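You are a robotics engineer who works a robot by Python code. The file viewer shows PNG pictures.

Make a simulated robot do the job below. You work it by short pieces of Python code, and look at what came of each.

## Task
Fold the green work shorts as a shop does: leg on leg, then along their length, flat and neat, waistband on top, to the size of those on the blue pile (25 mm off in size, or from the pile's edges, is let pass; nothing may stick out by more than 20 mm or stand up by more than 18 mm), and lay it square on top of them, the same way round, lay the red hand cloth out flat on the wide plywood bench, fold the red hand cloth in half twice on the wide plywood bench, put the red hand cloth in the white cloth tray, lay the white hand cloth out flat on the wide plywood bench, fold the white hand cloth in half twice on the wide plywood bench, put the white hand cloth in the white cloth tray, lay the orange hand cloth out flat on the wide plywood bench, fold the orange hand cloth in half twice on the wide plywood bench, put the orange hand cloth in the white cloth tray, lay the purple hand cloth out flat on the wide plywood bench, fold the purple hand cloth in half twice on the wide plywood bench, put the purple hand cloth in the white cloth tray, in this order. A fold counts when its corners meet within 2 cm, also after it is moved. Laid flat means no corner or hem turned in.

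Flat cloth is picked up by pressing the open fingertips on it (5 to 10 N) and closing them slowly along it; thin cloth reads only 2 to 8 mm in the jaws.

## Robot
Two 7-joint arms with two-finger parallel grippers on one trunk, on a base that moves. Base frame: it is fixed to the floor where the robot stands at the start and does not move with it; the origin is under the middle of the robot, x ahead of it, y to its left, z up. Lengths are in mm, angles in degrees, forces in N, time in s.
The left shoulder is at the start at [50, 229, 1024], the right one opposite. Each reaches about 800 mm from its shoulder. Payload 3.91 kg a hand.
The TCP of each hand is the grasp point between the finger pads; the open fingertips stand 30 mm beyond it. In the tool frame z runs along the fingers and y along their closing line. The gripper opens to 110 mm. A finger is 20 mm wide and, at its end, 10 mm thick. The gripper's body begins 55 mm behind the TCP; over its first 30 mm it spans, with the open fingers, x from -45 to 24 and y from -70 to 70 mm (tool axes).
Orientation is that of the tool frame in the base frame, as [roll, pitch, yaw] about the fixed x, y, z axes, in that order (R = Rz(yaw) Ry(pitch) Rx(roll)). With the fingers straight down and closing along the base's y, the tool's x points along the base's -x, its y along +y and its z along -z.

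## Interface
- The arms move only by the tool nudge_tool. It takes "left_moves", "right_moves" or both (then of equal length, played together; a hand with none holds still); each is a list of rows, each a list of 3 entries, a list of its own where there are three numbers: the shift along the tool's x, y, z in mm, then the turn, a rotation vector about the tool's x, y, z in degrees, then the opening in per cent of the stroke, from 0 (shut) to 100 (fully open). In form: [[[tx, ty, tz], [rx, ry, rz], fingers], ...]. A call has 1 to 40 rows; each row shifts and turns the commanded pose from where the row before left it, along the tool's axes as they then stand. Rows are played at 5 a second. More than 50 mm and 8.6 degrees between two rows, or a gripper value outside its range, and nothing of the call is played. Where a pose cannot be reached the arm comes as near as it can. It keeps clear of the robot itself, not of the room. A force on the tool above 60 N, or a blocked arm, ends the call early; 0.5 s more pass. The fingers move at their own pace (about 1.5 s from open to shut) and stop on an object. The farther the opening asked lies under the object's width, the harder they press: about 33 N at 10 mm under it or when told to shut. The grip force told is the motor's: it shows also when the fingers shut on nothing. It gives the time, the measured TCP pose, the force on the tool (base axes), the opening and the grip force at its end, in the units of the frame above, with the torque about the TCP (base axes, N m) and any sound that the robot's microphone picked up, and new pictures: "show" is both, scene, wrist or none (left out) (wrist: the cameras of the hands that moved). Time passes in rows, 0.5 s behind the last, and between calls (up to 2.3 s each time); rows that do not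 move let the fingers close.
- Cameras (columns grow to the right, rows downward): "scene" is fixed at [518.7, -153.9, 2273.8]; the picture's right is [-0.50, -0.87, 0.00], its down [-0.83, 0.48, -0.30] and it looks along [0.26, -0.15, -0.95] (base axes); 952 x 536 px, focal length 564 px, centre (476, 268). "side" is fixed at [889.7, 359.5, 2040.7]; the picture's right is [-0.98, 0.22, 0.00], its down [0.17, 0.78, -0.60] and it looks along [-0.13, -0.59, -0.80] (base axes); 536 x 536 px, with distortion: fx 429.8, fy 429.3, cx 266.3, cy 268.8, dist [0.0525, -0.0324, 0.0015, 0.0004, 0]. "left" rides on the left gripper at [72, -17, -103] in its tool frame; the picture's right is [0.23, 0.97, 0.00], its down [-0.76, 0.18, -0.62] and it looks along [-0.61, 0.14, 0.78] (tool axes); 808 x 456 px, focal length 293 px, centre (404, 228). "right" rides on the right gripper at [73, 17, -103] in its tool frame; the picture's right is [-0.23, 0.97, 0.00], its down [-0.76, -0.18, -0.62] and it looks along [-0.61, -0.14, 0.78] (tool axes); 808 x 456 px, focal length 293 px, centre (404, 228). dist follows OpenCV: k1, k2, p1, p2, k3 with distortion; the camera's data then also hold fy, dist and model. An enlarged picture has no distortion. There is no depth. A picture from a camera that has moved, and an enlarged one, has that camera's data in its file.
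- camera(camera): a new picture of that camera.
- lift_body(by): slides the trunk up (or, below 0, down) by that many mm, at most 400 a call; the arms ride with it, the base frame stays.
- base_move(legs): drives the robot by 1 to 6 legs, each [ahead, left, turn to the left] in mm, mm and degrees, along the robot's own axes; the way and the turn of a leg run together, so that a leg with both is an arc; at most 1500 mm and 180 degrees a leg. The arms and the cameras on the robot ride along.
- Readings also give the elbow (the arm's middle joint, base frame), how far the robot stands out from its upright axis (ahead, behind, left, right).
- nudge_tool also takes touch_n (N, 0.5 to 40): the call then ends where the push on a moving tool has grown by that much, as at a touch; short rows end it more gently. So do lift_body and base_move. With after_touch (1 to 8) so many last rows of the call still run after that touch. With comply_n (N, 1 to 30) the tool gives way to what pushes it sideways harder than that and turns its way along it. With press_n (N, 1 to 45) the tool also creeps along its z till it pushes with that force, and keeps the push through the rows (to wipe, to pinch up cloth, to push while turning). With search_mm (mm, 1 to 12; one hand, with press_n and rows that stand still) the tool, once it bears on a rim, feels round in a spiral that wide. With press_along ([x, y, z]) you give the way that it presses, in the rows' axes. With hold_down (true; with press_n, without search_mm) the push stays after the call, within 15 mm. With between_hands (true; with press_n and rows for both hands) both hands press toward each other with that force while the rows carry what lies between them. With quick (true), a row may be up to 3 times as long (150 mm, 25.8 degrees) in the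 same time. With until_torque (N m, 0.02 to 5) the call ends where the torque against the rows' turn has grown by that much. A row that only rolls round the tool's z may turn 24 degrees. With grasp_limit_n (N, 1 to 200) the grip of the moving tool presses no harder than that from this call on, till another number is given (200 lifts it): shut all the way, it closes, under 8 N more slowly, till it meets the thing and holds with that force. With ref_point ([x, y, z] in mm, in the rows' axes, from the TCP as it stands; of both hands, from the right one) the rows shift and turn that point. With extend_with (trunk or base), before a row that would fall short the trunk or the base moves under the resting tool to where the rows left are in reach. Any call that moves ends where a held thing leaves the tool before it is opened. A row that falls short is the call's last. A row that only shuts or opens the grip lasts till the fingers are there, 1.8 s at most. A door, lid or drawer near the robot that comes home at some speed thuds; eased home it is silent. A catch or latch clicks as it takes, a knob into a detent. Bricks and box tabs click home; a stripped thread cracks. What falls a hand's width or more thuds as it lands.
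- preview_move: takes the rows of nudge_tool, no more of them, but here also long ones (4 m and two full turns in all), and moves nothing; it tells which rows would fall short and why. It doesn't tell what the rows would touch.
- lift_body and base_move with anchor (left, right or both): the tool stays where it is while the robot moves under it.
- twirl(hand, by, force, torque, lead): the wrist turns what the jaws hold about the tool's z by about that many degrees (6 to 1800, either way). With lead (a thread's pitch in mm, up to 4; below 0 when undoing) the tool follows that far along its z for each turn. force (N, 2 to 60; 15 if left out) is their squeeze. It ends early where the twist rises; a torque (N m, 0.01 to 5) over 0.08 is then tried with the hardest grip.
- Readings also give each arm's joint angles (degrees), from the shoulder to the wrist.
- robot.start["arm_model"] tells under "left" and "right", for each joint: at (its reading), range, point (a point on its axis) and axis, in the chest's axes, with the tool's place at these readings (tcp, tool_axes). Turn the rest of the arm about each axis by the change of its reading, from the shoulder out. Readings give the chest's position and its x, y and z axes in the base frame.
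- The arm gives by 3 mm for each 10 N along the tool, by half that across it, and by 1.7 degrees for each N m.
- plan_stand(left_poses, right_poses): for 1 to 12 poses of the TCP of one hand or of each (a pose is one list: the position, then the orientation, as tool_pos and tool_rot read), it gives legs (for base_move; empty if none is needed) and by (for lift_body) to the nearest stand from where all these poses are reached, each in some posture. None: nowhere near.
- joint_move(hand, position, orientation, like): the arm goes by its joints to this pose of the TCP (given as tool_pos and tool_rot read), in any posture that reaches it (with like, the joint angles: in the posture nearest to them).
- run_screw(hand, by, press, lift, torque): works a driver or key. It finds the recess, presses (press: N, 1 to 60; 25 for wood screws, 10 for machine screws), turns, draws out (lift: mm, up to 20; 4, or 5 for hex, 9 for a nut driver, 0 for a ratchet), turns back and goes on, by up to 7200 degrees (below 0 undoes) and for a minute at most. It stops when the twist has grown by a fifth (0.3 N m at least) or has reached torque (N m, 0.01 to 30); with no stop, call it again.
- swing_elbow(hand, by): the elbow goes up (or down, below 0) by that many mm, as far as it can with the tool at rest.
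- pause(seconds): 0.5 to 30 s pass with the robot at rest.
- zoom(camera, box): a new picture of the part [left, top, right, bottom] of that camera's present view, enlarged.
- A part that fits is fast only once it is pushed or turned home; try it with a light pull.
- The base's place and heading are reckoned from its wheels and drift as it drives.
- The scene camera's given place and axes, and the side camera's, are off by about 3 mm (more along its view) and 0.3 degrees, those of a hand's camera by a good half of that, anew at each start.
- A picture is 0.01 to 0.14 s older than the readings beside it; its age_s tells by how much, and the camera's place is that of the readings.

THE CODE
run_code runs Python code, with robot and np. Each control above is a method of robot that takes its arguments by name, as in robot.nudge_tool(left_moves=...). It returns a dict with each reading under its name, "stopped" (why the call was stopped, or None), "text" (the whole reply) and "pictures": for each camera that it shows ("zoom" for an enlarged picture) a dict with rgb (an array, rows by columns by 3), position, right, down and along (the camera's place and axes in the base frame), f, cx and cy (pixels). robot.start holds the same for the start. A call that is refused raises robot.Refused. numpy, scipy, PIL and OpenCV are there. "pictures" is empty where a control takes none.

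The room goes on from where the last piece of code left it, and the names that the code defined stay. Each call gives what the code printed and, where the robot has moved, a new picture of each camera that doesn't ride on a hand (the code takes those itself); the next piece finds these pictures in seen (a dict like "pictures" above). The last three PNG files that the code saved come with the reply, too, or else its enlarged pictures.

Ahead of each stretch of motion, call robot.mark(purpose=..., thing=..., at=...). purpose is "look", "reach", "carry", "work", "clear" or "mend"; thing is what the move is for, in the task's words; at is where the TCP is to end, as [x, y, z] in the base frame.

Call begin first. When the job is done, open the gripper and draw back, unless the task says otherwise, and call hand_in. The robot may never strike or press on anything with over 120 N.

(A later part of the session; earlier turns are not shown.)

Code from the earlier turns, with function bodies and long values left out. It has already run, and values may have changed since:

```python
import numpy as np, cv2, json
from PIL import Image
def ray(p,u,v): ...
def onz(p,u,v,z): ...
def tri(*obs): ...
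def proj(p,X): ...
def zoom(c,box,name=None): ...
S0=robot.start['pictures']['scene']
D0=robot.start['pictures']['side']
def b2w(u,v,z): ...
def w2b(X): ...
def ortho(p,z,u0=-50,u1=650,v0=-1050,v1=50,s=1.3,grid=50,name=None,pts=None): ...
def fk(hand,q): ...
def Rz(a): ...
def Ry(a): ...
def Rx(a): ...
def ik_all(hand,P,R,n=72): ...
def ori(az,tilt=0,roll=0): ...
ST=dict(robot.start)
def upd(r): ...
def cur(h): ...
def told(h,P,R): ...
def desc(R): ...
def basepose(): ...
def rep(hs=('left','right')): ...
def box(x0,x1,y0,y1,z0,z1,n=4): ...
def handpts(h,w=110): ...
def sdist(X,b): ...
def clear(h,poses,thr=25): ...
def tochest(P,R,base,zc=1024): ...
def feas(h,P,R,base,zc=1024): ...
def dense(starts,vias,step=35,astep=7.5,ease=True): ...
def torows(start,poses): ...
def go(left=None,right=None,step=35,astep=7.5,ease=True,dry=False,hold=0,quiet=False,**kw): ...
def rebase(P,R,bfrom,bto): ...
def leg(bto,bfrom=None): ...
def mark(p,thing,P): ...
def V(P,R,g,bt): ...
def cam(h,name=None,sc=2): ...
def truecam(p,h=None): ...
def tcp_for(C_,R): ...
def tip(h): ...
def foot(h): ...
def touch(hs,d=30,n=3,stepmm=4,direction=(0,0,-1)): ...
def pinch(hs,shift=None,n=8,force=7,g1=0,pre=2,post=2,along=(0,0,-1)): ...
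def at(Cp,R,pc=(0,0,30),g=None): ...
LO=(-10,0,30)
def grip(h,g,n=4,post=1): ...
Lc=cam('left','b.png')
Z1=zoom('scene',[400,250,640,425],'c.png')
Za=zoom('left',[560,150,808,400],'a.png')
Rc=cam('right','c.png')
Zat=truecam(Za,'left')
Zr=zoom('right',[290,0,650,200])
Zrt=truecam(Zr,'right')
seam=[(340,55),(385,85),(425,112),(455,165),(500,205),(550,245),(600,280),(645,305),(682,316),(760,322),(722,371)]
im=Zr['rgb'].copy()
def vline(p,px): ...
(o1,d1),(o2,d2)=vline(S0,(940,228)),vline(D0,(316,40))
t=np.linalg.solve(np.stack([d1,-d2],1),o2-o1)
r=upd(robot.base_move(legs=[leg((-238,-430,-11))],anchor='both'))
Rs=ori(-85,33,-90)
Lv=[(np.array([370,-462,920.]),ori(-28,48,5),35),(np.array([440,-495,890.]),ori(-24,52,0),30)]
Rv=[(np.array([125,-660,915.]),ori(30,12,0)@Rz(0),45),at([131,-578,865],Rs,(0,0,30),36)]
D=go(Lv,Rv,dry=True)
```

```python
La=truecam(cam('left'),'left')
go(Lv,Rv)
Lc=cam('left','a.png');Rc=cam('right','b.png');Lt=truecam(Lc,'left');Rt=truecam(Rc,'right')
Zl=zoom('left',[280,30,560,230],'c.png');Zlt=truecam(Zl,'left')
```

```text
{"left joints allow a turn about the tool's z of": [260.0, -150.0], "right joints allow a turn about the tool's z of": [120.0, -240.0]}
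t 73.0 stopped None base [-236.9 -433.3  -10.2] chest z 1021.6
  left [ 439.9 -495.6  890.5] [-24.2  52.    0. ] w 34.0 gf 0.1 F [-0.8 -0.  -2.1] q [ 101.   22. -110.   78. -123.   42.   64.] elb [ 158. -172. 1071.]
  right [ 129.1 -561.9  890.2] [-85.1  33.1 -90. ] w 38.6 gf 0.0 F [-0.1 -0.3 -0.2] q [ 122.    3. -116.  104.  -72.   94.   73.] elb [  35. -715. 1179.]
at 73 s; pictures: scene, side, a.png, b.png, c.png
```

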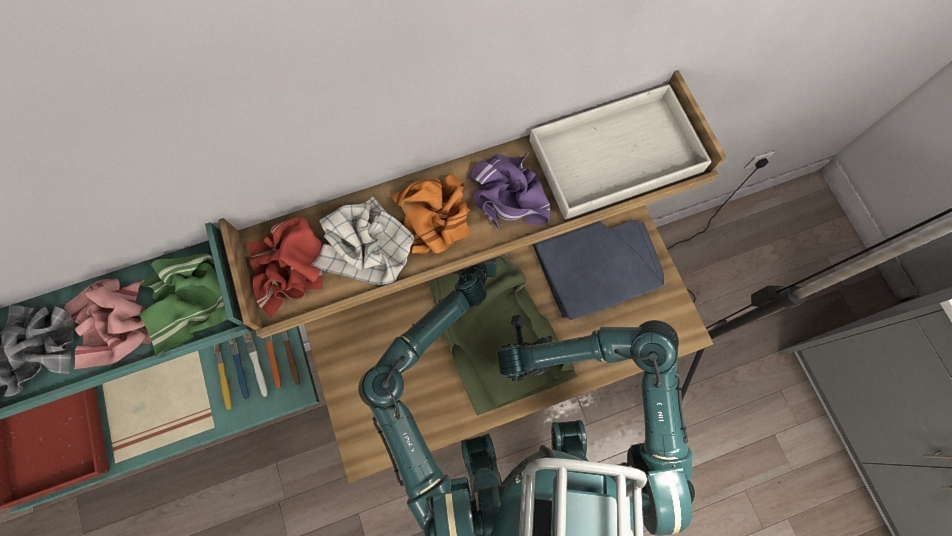

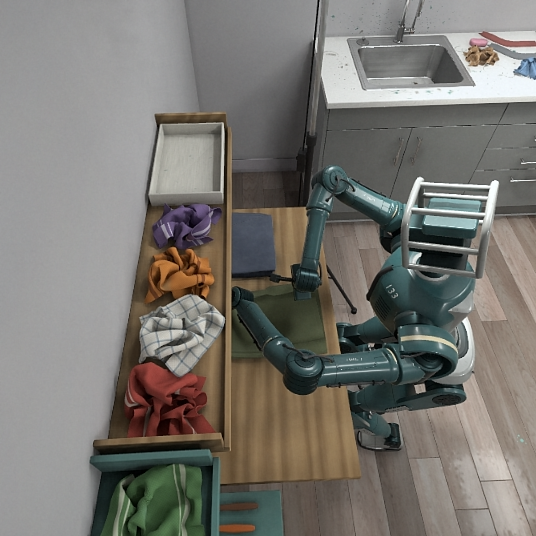

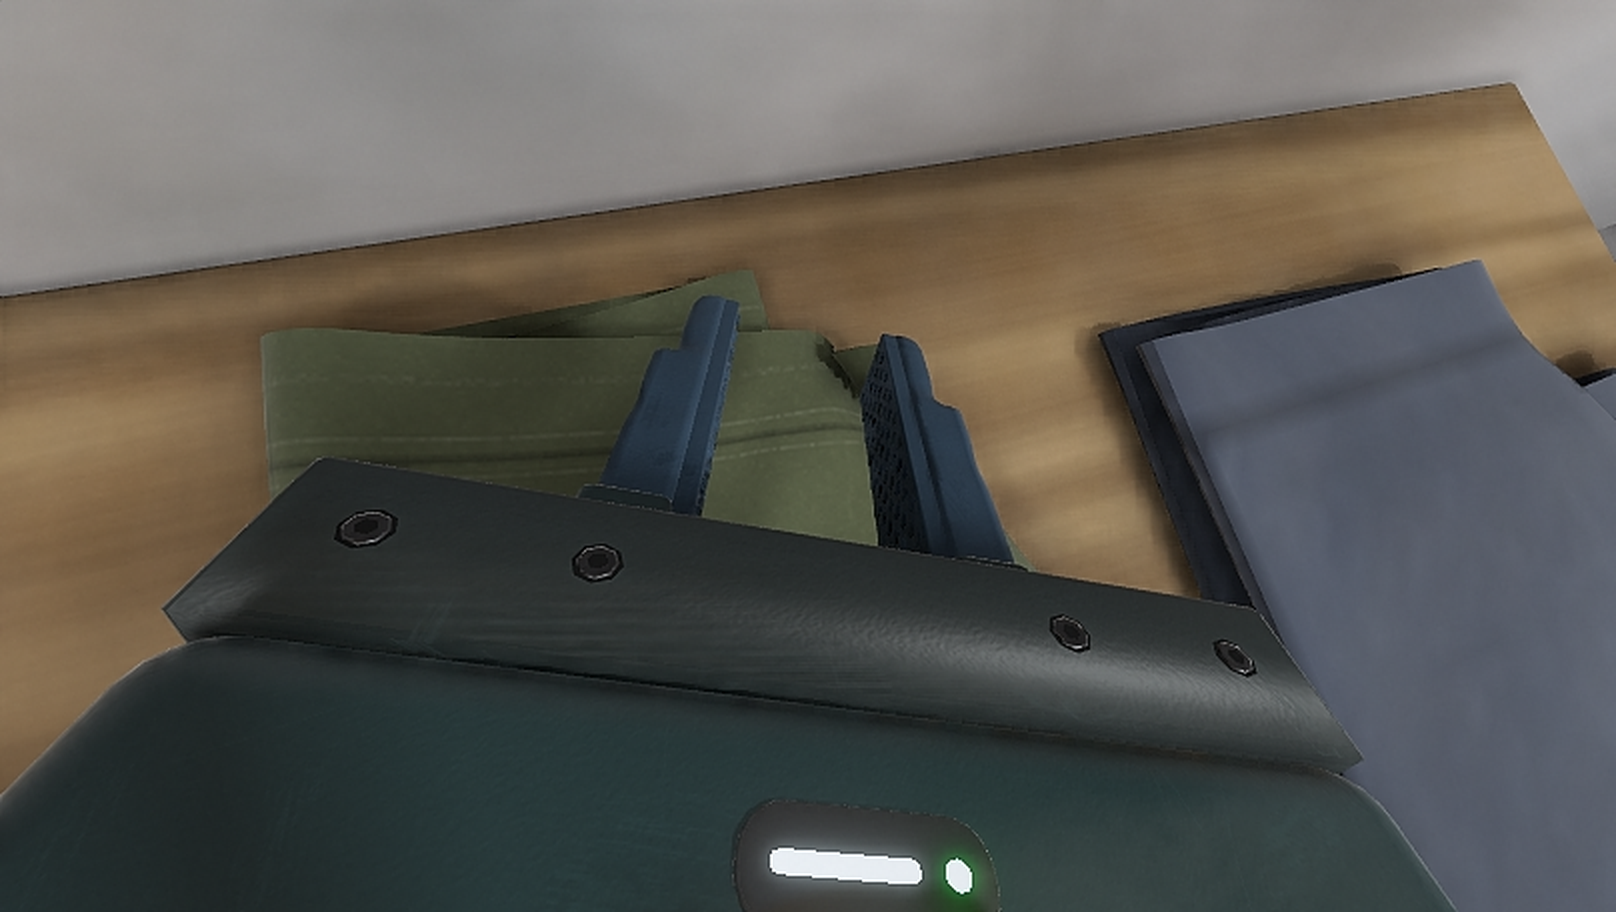

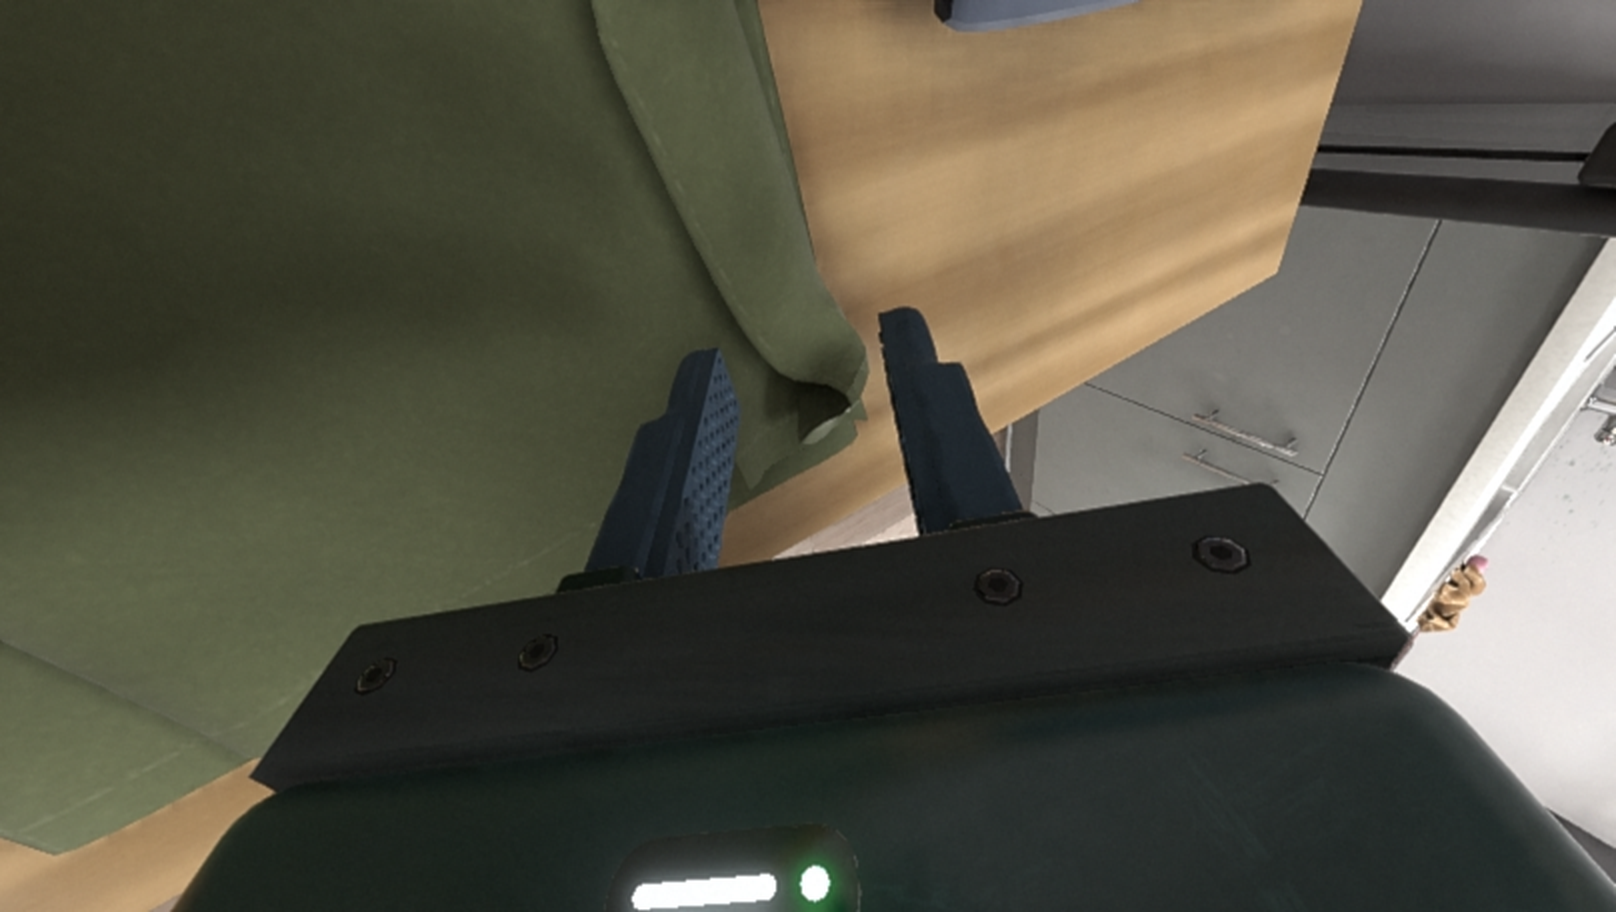

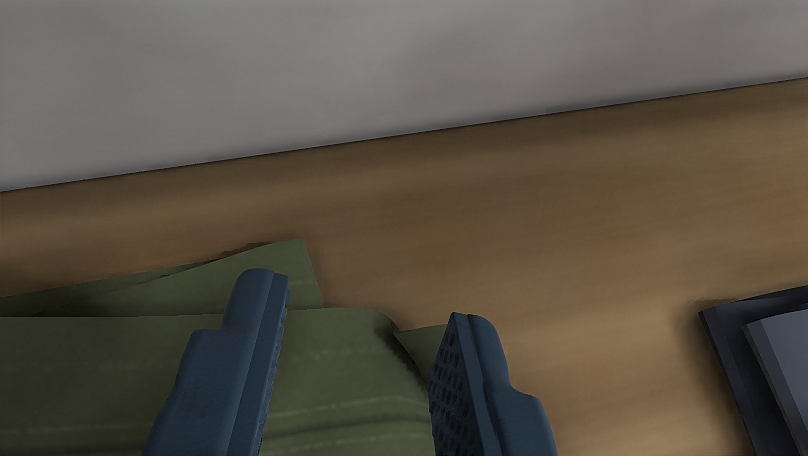

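```python
Image.fromarray(La['rgb'][:130,300:560]).resize((1300,650),Image.LANCZOS).save('a.png')
ortho(Lt,812,u0=380,u1=570,v0=-900,v1=-300,s=2.4,grid=20,name='b.png')
ortho(La,812,u0=380,u1=570,v0=-900,v1=-300,s=2.4,grid=20,name='c.png')
print('pile BL',w2b(onz(Lt,1150/2,343/2,825)),'BR',w2b(onz(Lt,1481/2,260/2,825)),'bench BR',w2b(onz(Lt,1513/2,84/2,800)))
print('bench FR by right cam',w2b(onz(Rt,1279/2,272/2,800)),'pile FL',w2b(onz(Rt,950/2,30/2,822)))
for px in [(598,45),(640,140),(690,245),(735,325),(780,372)]: print(px,w2b(onz(Rt,px[0]/2,px[1]/2,820)))
```

```text
pile BL [ 455.6 -653.1  825. ] BR [ 459.  -843.4  825. ] bench BR [ 565.3 -988.8  800. ]
bench FR by right cam [    5.2 -1008.5   800. ] pile FL [ 191.2 -670.5  822. ]
(598, 45) [ 202.6 -562.5  820. ]
(640, 140) [ 182.  -565.9  820. ]
(690, 245) [ 153.7 -571.5  820. ]
(735, 325) [ 126.3 -579.1  820. ]
(780, 372) [ 104.3 -591.3  820. ]
at 73 s; pictures: a.png, b.png, c.png
```

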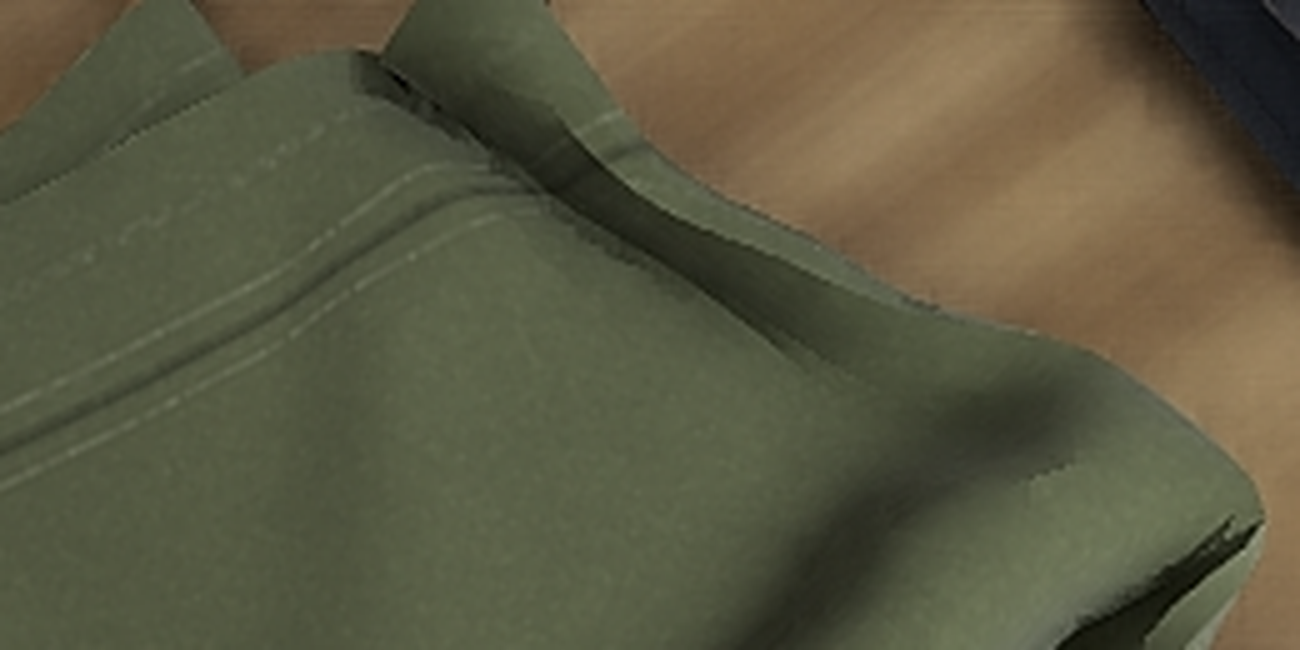

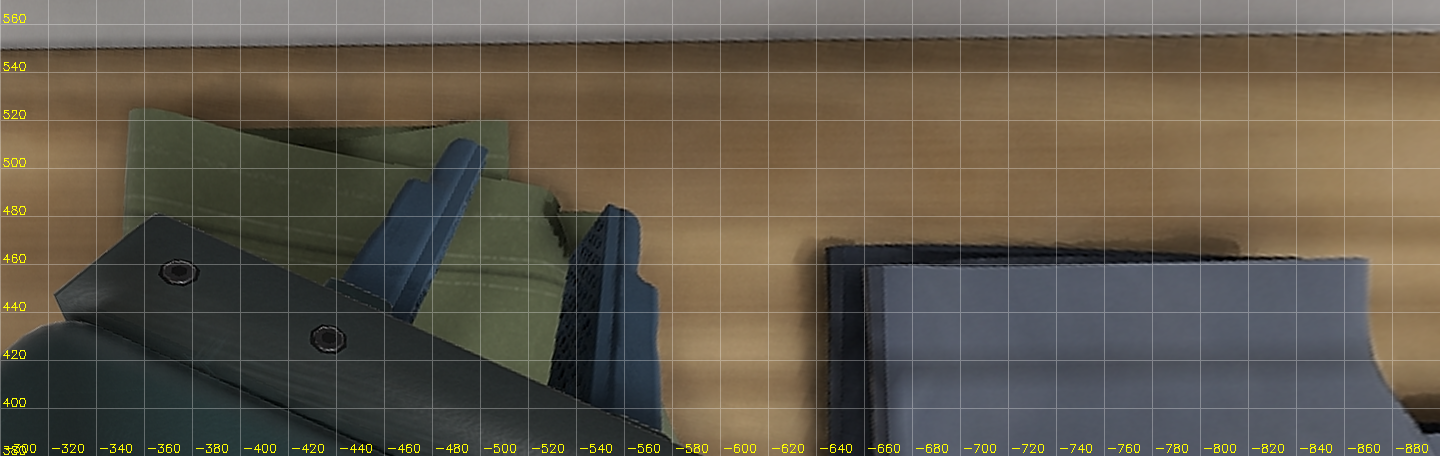

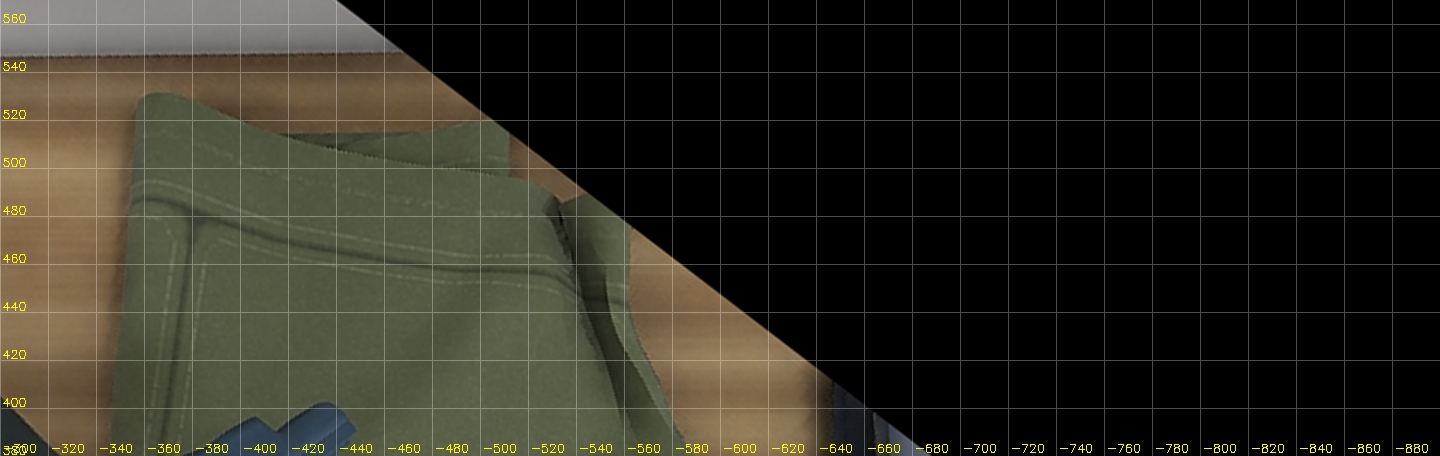

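```python
Rs=cur('right')[1];wR=ST['right_gripper_width']
sy=-np.sign(Rs[2,1]);LOW=(0,sy*wR/2,30);print(sy,Rs@LOW)
RLw=ori(-22,50)
Lv=[at([464,-545,858],RLw,LO,35),at([467,-550,845],RLw,LO,35),at([468,-551,838],RLw,LO,35)]
Rv=[at([136,-559,832],Rs,LOW),at([136,-563,813],Rs,LOW),at([137,-594,813],Rs,LOW)]
go(Lv,Rv,step=[15,10,10],dry=True)
go(Lv,Rv,step=[15,10,10])
Lc=cam('left','a.png');Rc=cam('right','b.png');Lt=truecam(Lc,'left');Rt=truecam(Rc,'right')
Zl=zoom('left',[300,100,540,280],'c.png');Zlt=truecam(Zl,'left')
```

```text
-1.0 [  0.   -0.2 -35.7]
rows 10 {'left': {}, 'right': {('fing', 'bench'): (7, 5)}}
every row is in reach
{"left joints allow a turn about the tool's z of": [240.0, -140.0], "right joints allow a turn about the tool's z of": [110.0, -240.0]}
t 75.4 stopped None base [-236.9 -433.3  -10.2] chest z 1021.4
  left [ 452.6 -544.   864. ] [-22.1  50.1  -0.2] w 37.0 gf 0.1 F [-1.  -0.1 -1.7] q [  97.   10. -110.   64. -120.   43.   64.] elb [ 163. -234. 1053.]
  right [ 137.4 -593.6  848.5] [-85.  33. -90.] w 38.7 gf 0.1 F [0.4 0.1 0.4] q [ 119.    6. -122.  106.  -77.   89.   73.] elb [  41. -732. 1162.]
at 75 s; pictures: scene, side, a.png, b.png, c.png
```

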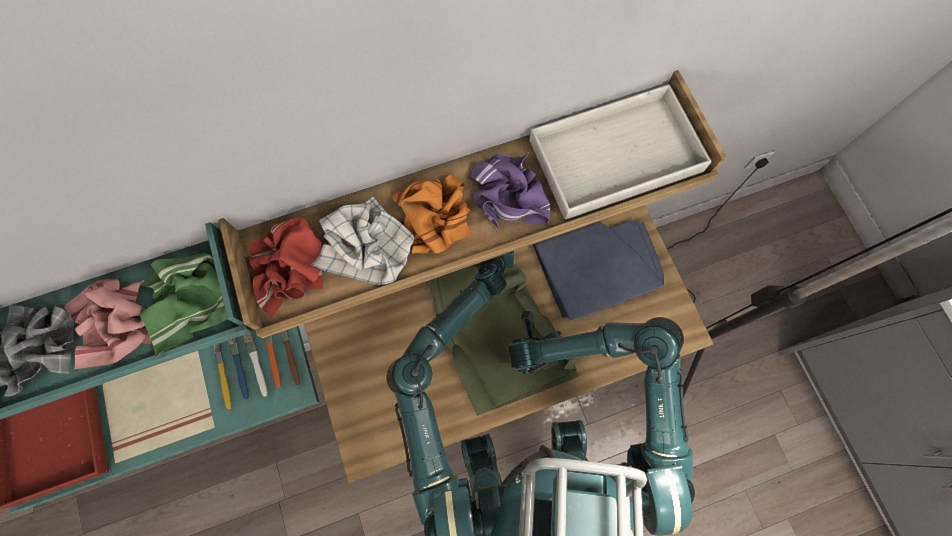

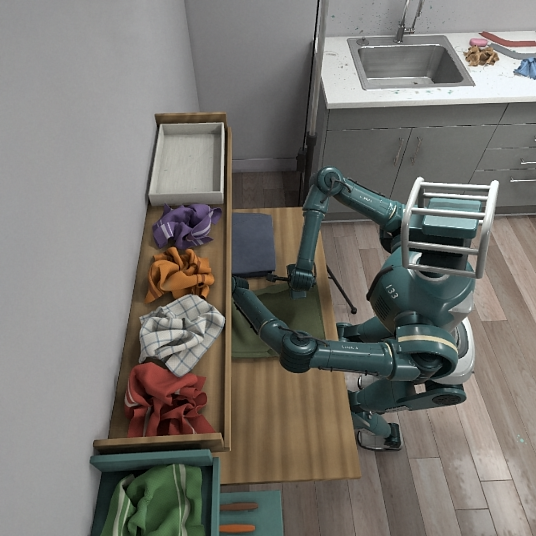

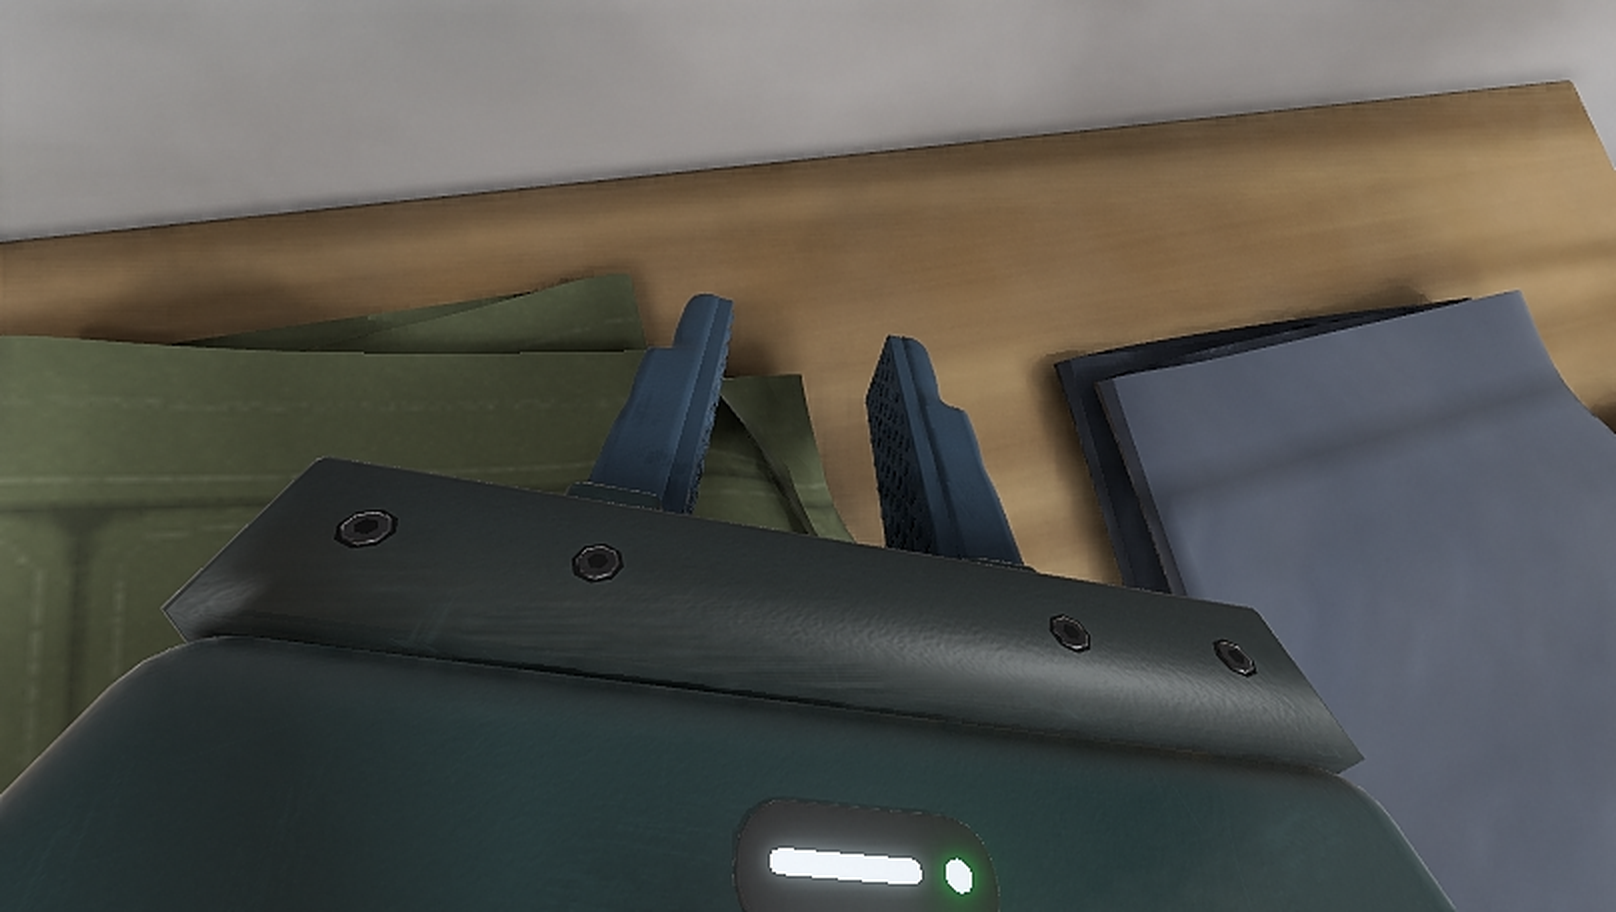

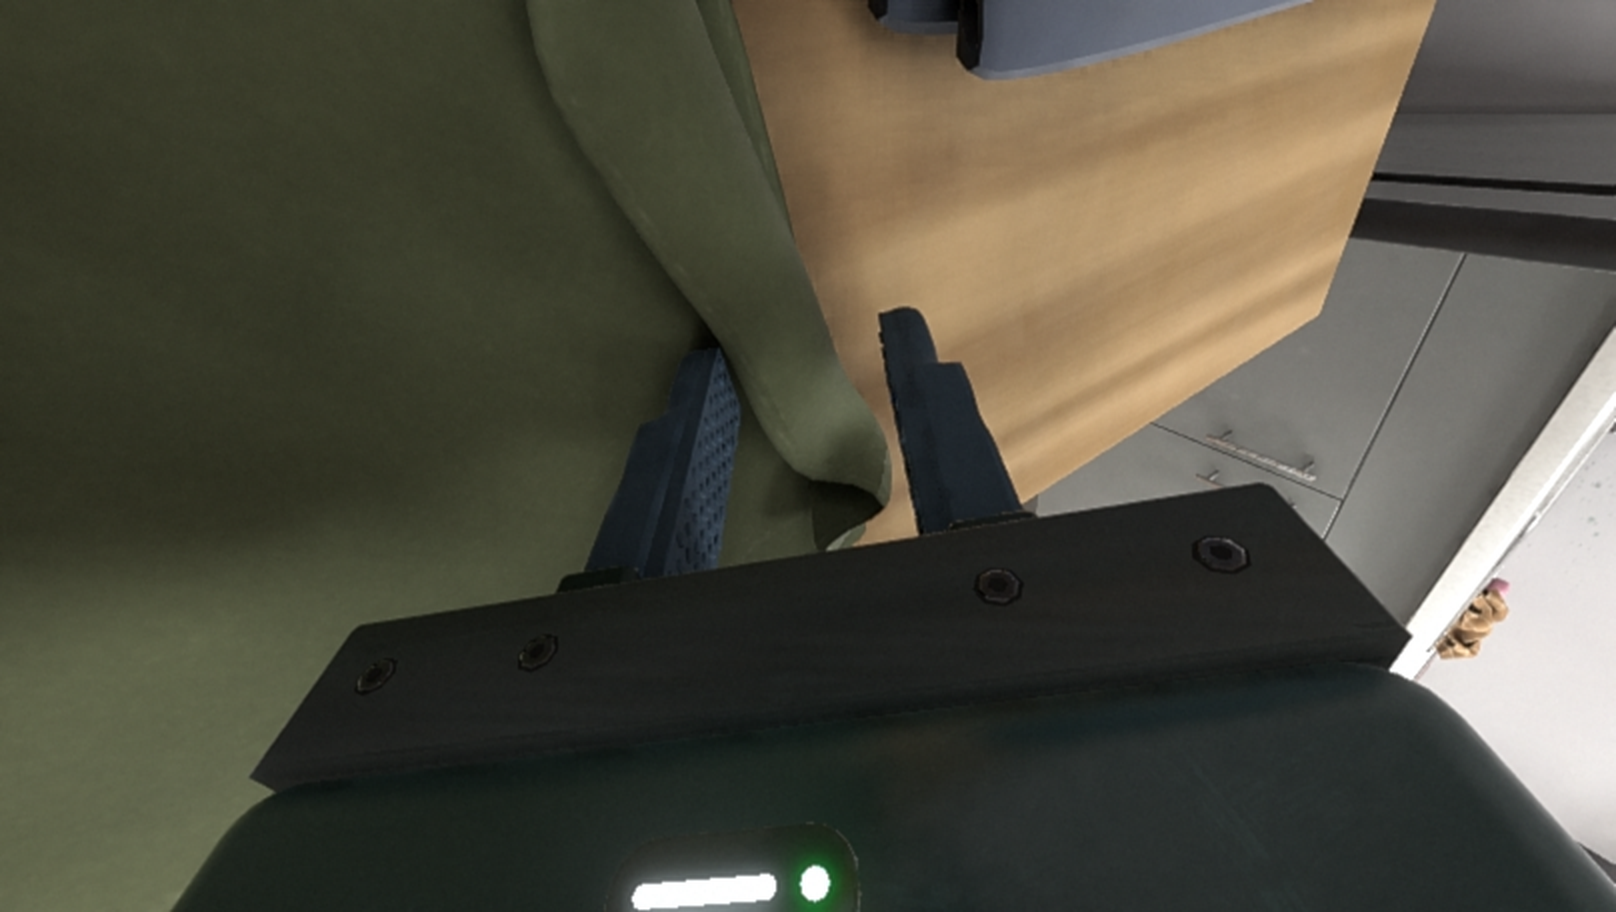

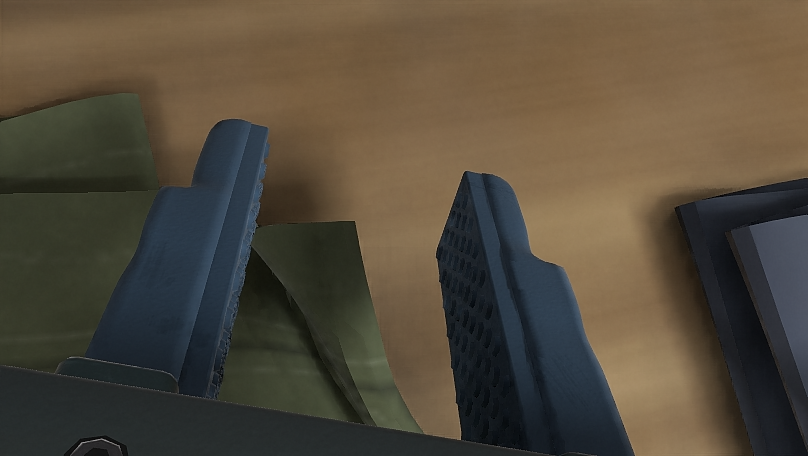

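```python
Zr=zoom('right',[300,110,500,260],'a.png')
X,e=tri((La,430,29.4),(Zlt,391,372));print('band end',w2b(X),e)
X,e=tri((La,376.5,11.5),(Zlt,256,228));print('valley',w2b(X),e)
print([w2b(onz(Zlt,355,221,z_)) for z_ in(805,812,820)])
Zs=zoom('scene',[520,330,600,400],'b.png')
Zd=zoom('side',[280,265,340,325],'c.png')
```

```text
band end [ 439.6 -558.2  816.8] [1.2, 1.2]
valley [ 480.7 -532.7  816.5] [1.0, 1.0]
[array([ 481.1, -560. ,  805. ]), array([ 479. , -558.3,  812. ]), array([ 476.6, -556.3,  820. ])]
at 75 s; pictures: a.png, b.png, c.png
```

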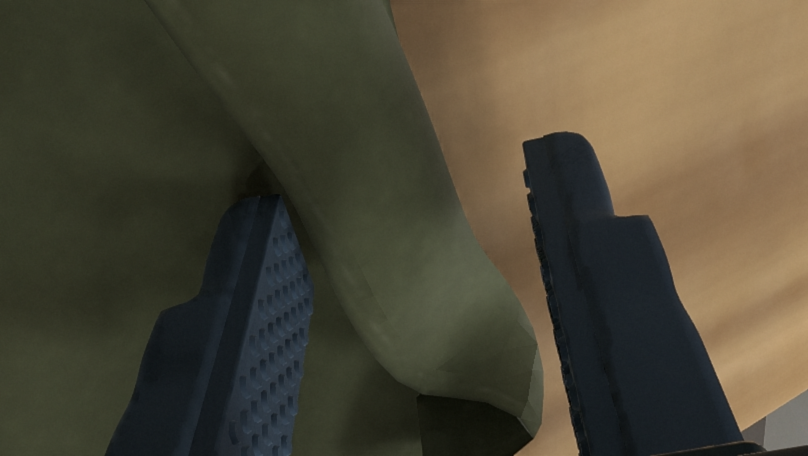

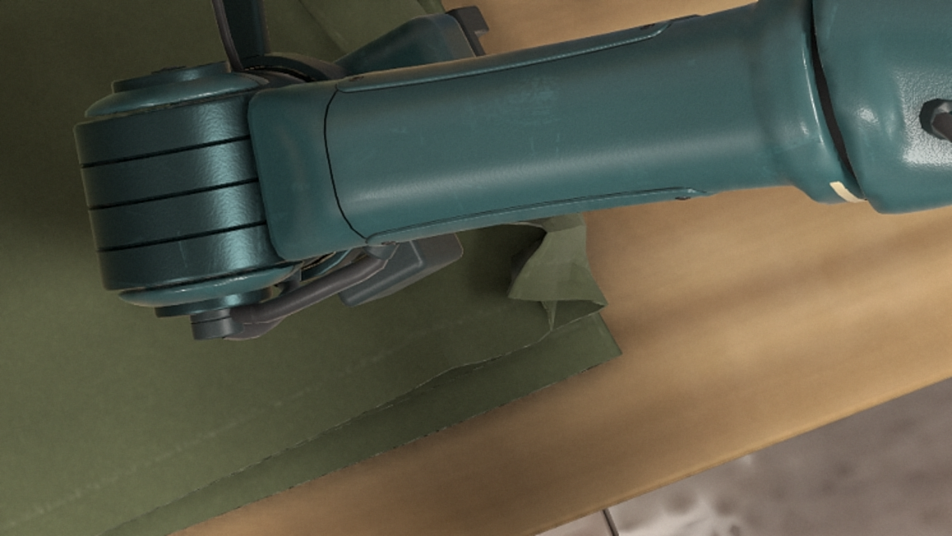

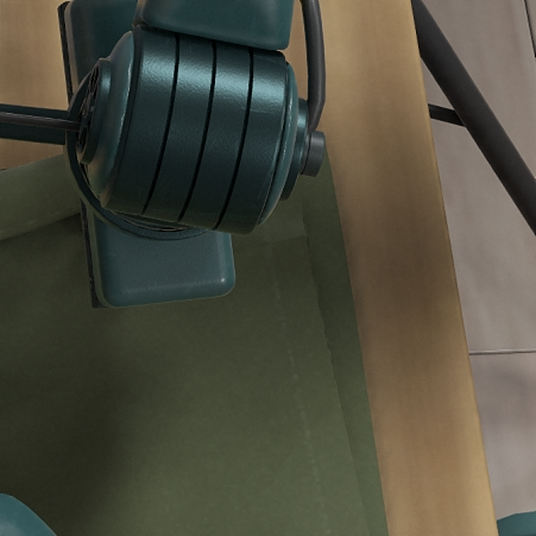

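```python
PR,RR_=cur('right')
cl=np.array([np.sin(np.radians(22)),np.cos(np.radians(22)),0])
c0=np.array([467,-551,806.])
Lv=[at(c0+[0,0,10],RLw,LO,35),at(c0,RLw,LO,35),at(c0+cl*16,RLw,LO,0),at(c0+cl*16+[0,0,0.1],RLw,LO,0)]
Rv=[(PR+[0,-2,-1],RR_,35),(PR+[0,-3,-1.5],RR_,35),(PR+[0,-3,-1.5]+RR_[:,1]*sy*17,RR_,0),(PR+[0,-3,-1.4]+RR_[:,1]*sy*17,RR_,0)]
go(Lv,Rv,step=[12,6,2.6,0.05])
Zr=zoom('right',[260,60,560,280],'a.png')
Zl=zoom('left',[280,90,540,280],'b.png')
```

```text
{'left_mean force': [-1.05, -0.49, -1.46], 'right_mean force': [-0.09, -1.15, 2.08], "left joints allow a turn about the tool's z of": [250.0, -140.0], "right joints allow a turn about the tool's z of": [100.0, -240.0]}
t 78.9 stopped None base [-236.9 -433.3  -10.2] chest z 1021.4
  left [ 457.9 -530.   834.6] [-21.9  50.    0.1] w 2.9 gf 31.2 F [-1.1 -0.6 -1.3] q [  94.   12. -111.   64. -123.   40.   65.] elb [ 165. -227. 1036.]
  right [ 136.3 -582.6  838.9] [-84.8  33.1 -89.8] w 2.6 gf 26.5 F [ 0.1 -1.2  2.2] q [ 117.    4. -122.  105.  -77.   89.   74.] elb [  47. -721. 1155.]
at 79 s; pictures: scene, side, a.png, b.png
```

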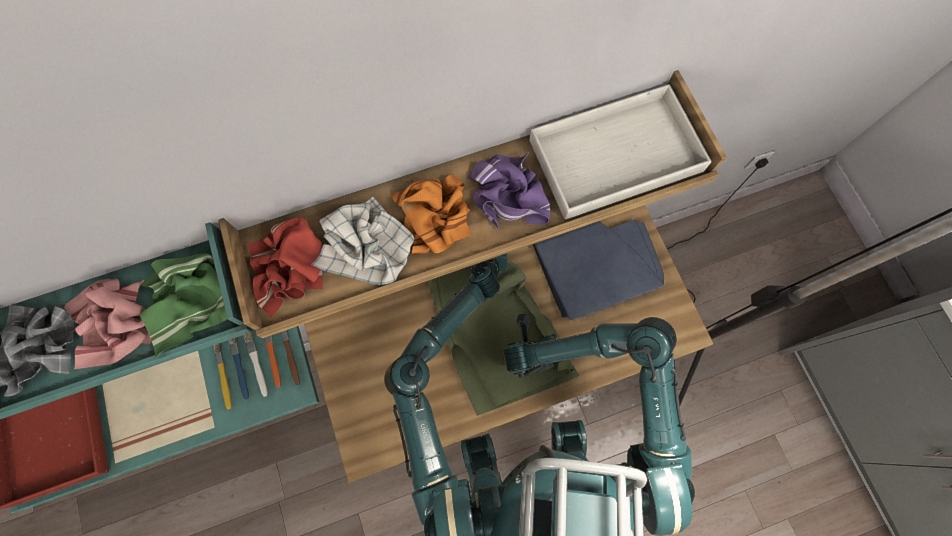

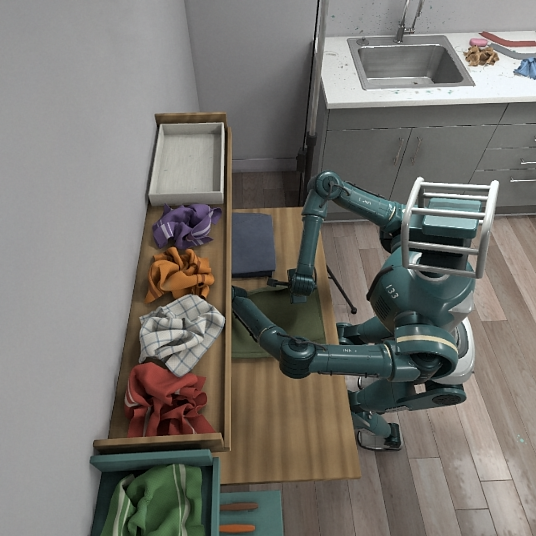

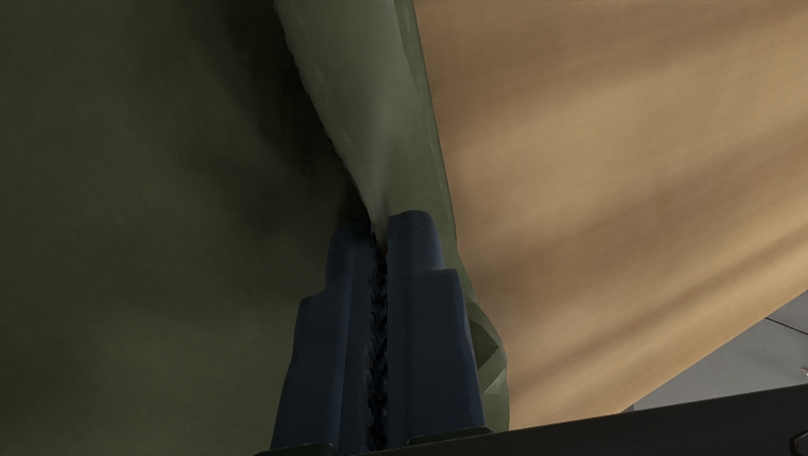

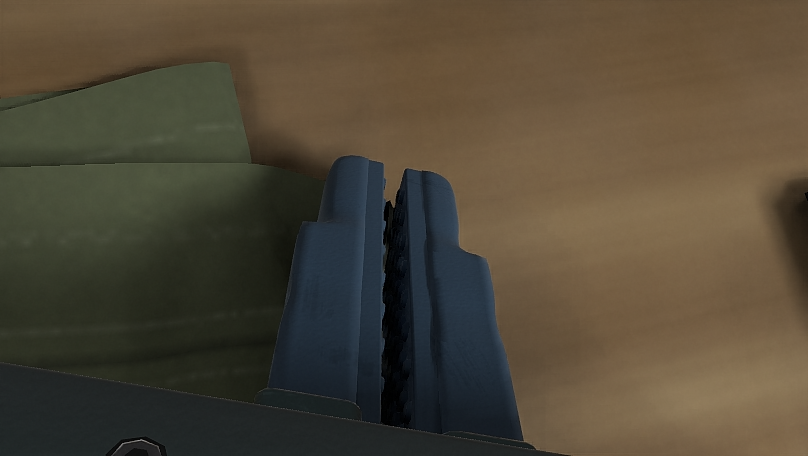

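```python
PLe=np.array([-10,0,24.]);PRe=np.array([0,0,30.])
P,R=cur('left');print(P+R@PLe,tip('right'))
def leanR(a): return Rx(a)@ori(0,0)    # camera on the far side; a>0: fingers point left (wrist on the right)
print(desc(leanR(-33)),desc(leanR(50)))
Lv=[at([476,-520,842],ori(-22,51,8),PLe),at([492,-462,885],ori(-20,55,12),PLe),at([502,-380,935],ori(-16,61,8),PLe),at([504,-305,953],ori(-14,65,0),PLe)]
Rv=[at([138,-592,860],leanR(-12)),at([140,-535,935],leanR(8)),at([142,-440,1025],leanR(12)),at([142,-345,1074],leanR(5))]
D=go(Lv,Rv,step=25,dry=True)
print([round(np.linalg.norm((a[0]+a[1]@PLe)-(b[0]+b[1]@PRe))) for a,b in zip(D['left'],D['right'])])
```

```text
[ 469.  -534.4  811.5] [ 137.8 -598.9  813.8]
[-90.  33. -90.] [90. 50. 90.]
rows 18 {'left': {('fing', 'bench'): (11, 0), ('body', 'shelf'): (22, 15)}, 'right': {('fing', 'bench'): (13, 0)}}
every row is in reach
[338, 340, 343, 347, 352, 357, 362, 365, 368, 370, 372, 375, 376, 378, 380, 382, 383, 384]
at 79 s; pictures: scene, side
```

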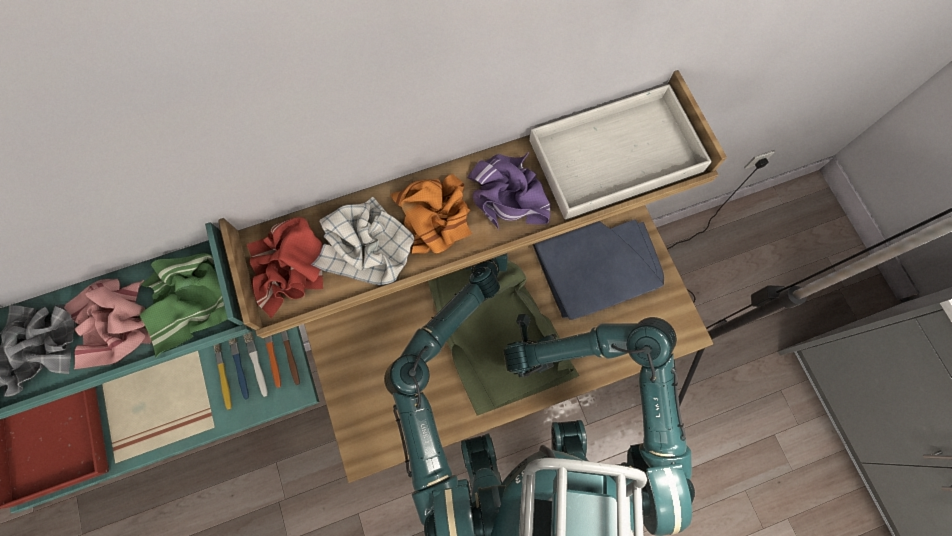

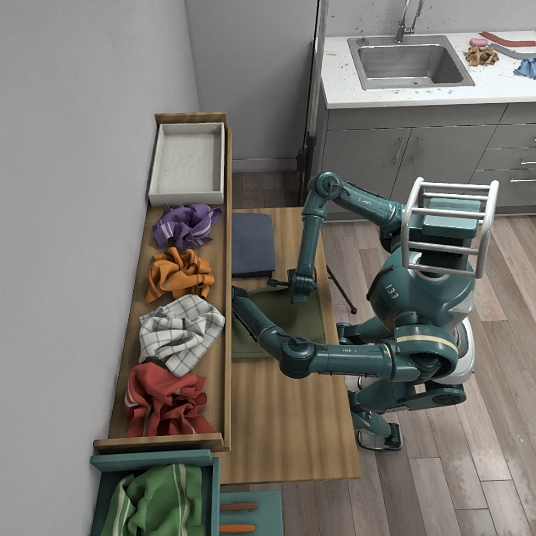

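```python
Lv=[at([476,-520,842],ori(-24,51,5),PLe),at([491,-462,880],ori(-28,53,5),PLe),at([501,-380,925],ori(-33,57,0),PLe),at([503,-298,942],ori(-36,59,0),PLe)]
Rv=[at([138,-592,860],leanR(-12)),at([140,-535,935],leanR(8)),at([142,-440,1022],leanR(12)),at([143,-338,1066],leanR(5))]
D=go(Lv,Rv,step=25,dry=True)
mark('mend','green work shorts',Rv[-1][0])
go(Lv,Rv,step=25)
Lc=cam('left','a.png');Rc=cam('right','b.png')
Z1=zoom('scene',[380,260,620,430],'c.png')
```

```text
rows 18 {'left': {('fing', 'bench'): (11, 0), ('body', 'shelf'): (24, 17)}, 'right': {('fing', 'bench'): (13, 0)}}
every row is in reach
{"left joints allow a turn about the tool's z of": [170.0, -210.0], "right joints allow a turn about the tool's z of": [130.0, -240.0]}
t 83.0 stopped None base [-236.9 -433.3  -10.2] chest z 1022.2
  left [ 490.4 -289.6  962.2] [-35.9  58.8   0.1] w 2.9 gf 30.9 F [-1.2 -0.4 -2.1] q [ 101.   50. -100.   74.  -79.   31.   -4.] elb [ 104.  -34. 1058.]
  right [ 142.8 -341.  1095. ] [90.  5. 90.] w 2.5 gf 26.2 F [ 0.3 -0.2 -0.7] q [131. -13. -92.  60. -47.  96.  66.] elb [   7. -616. 1218.]
at 85 s; pictures: scene, side, a.png, b.png, c.png
```

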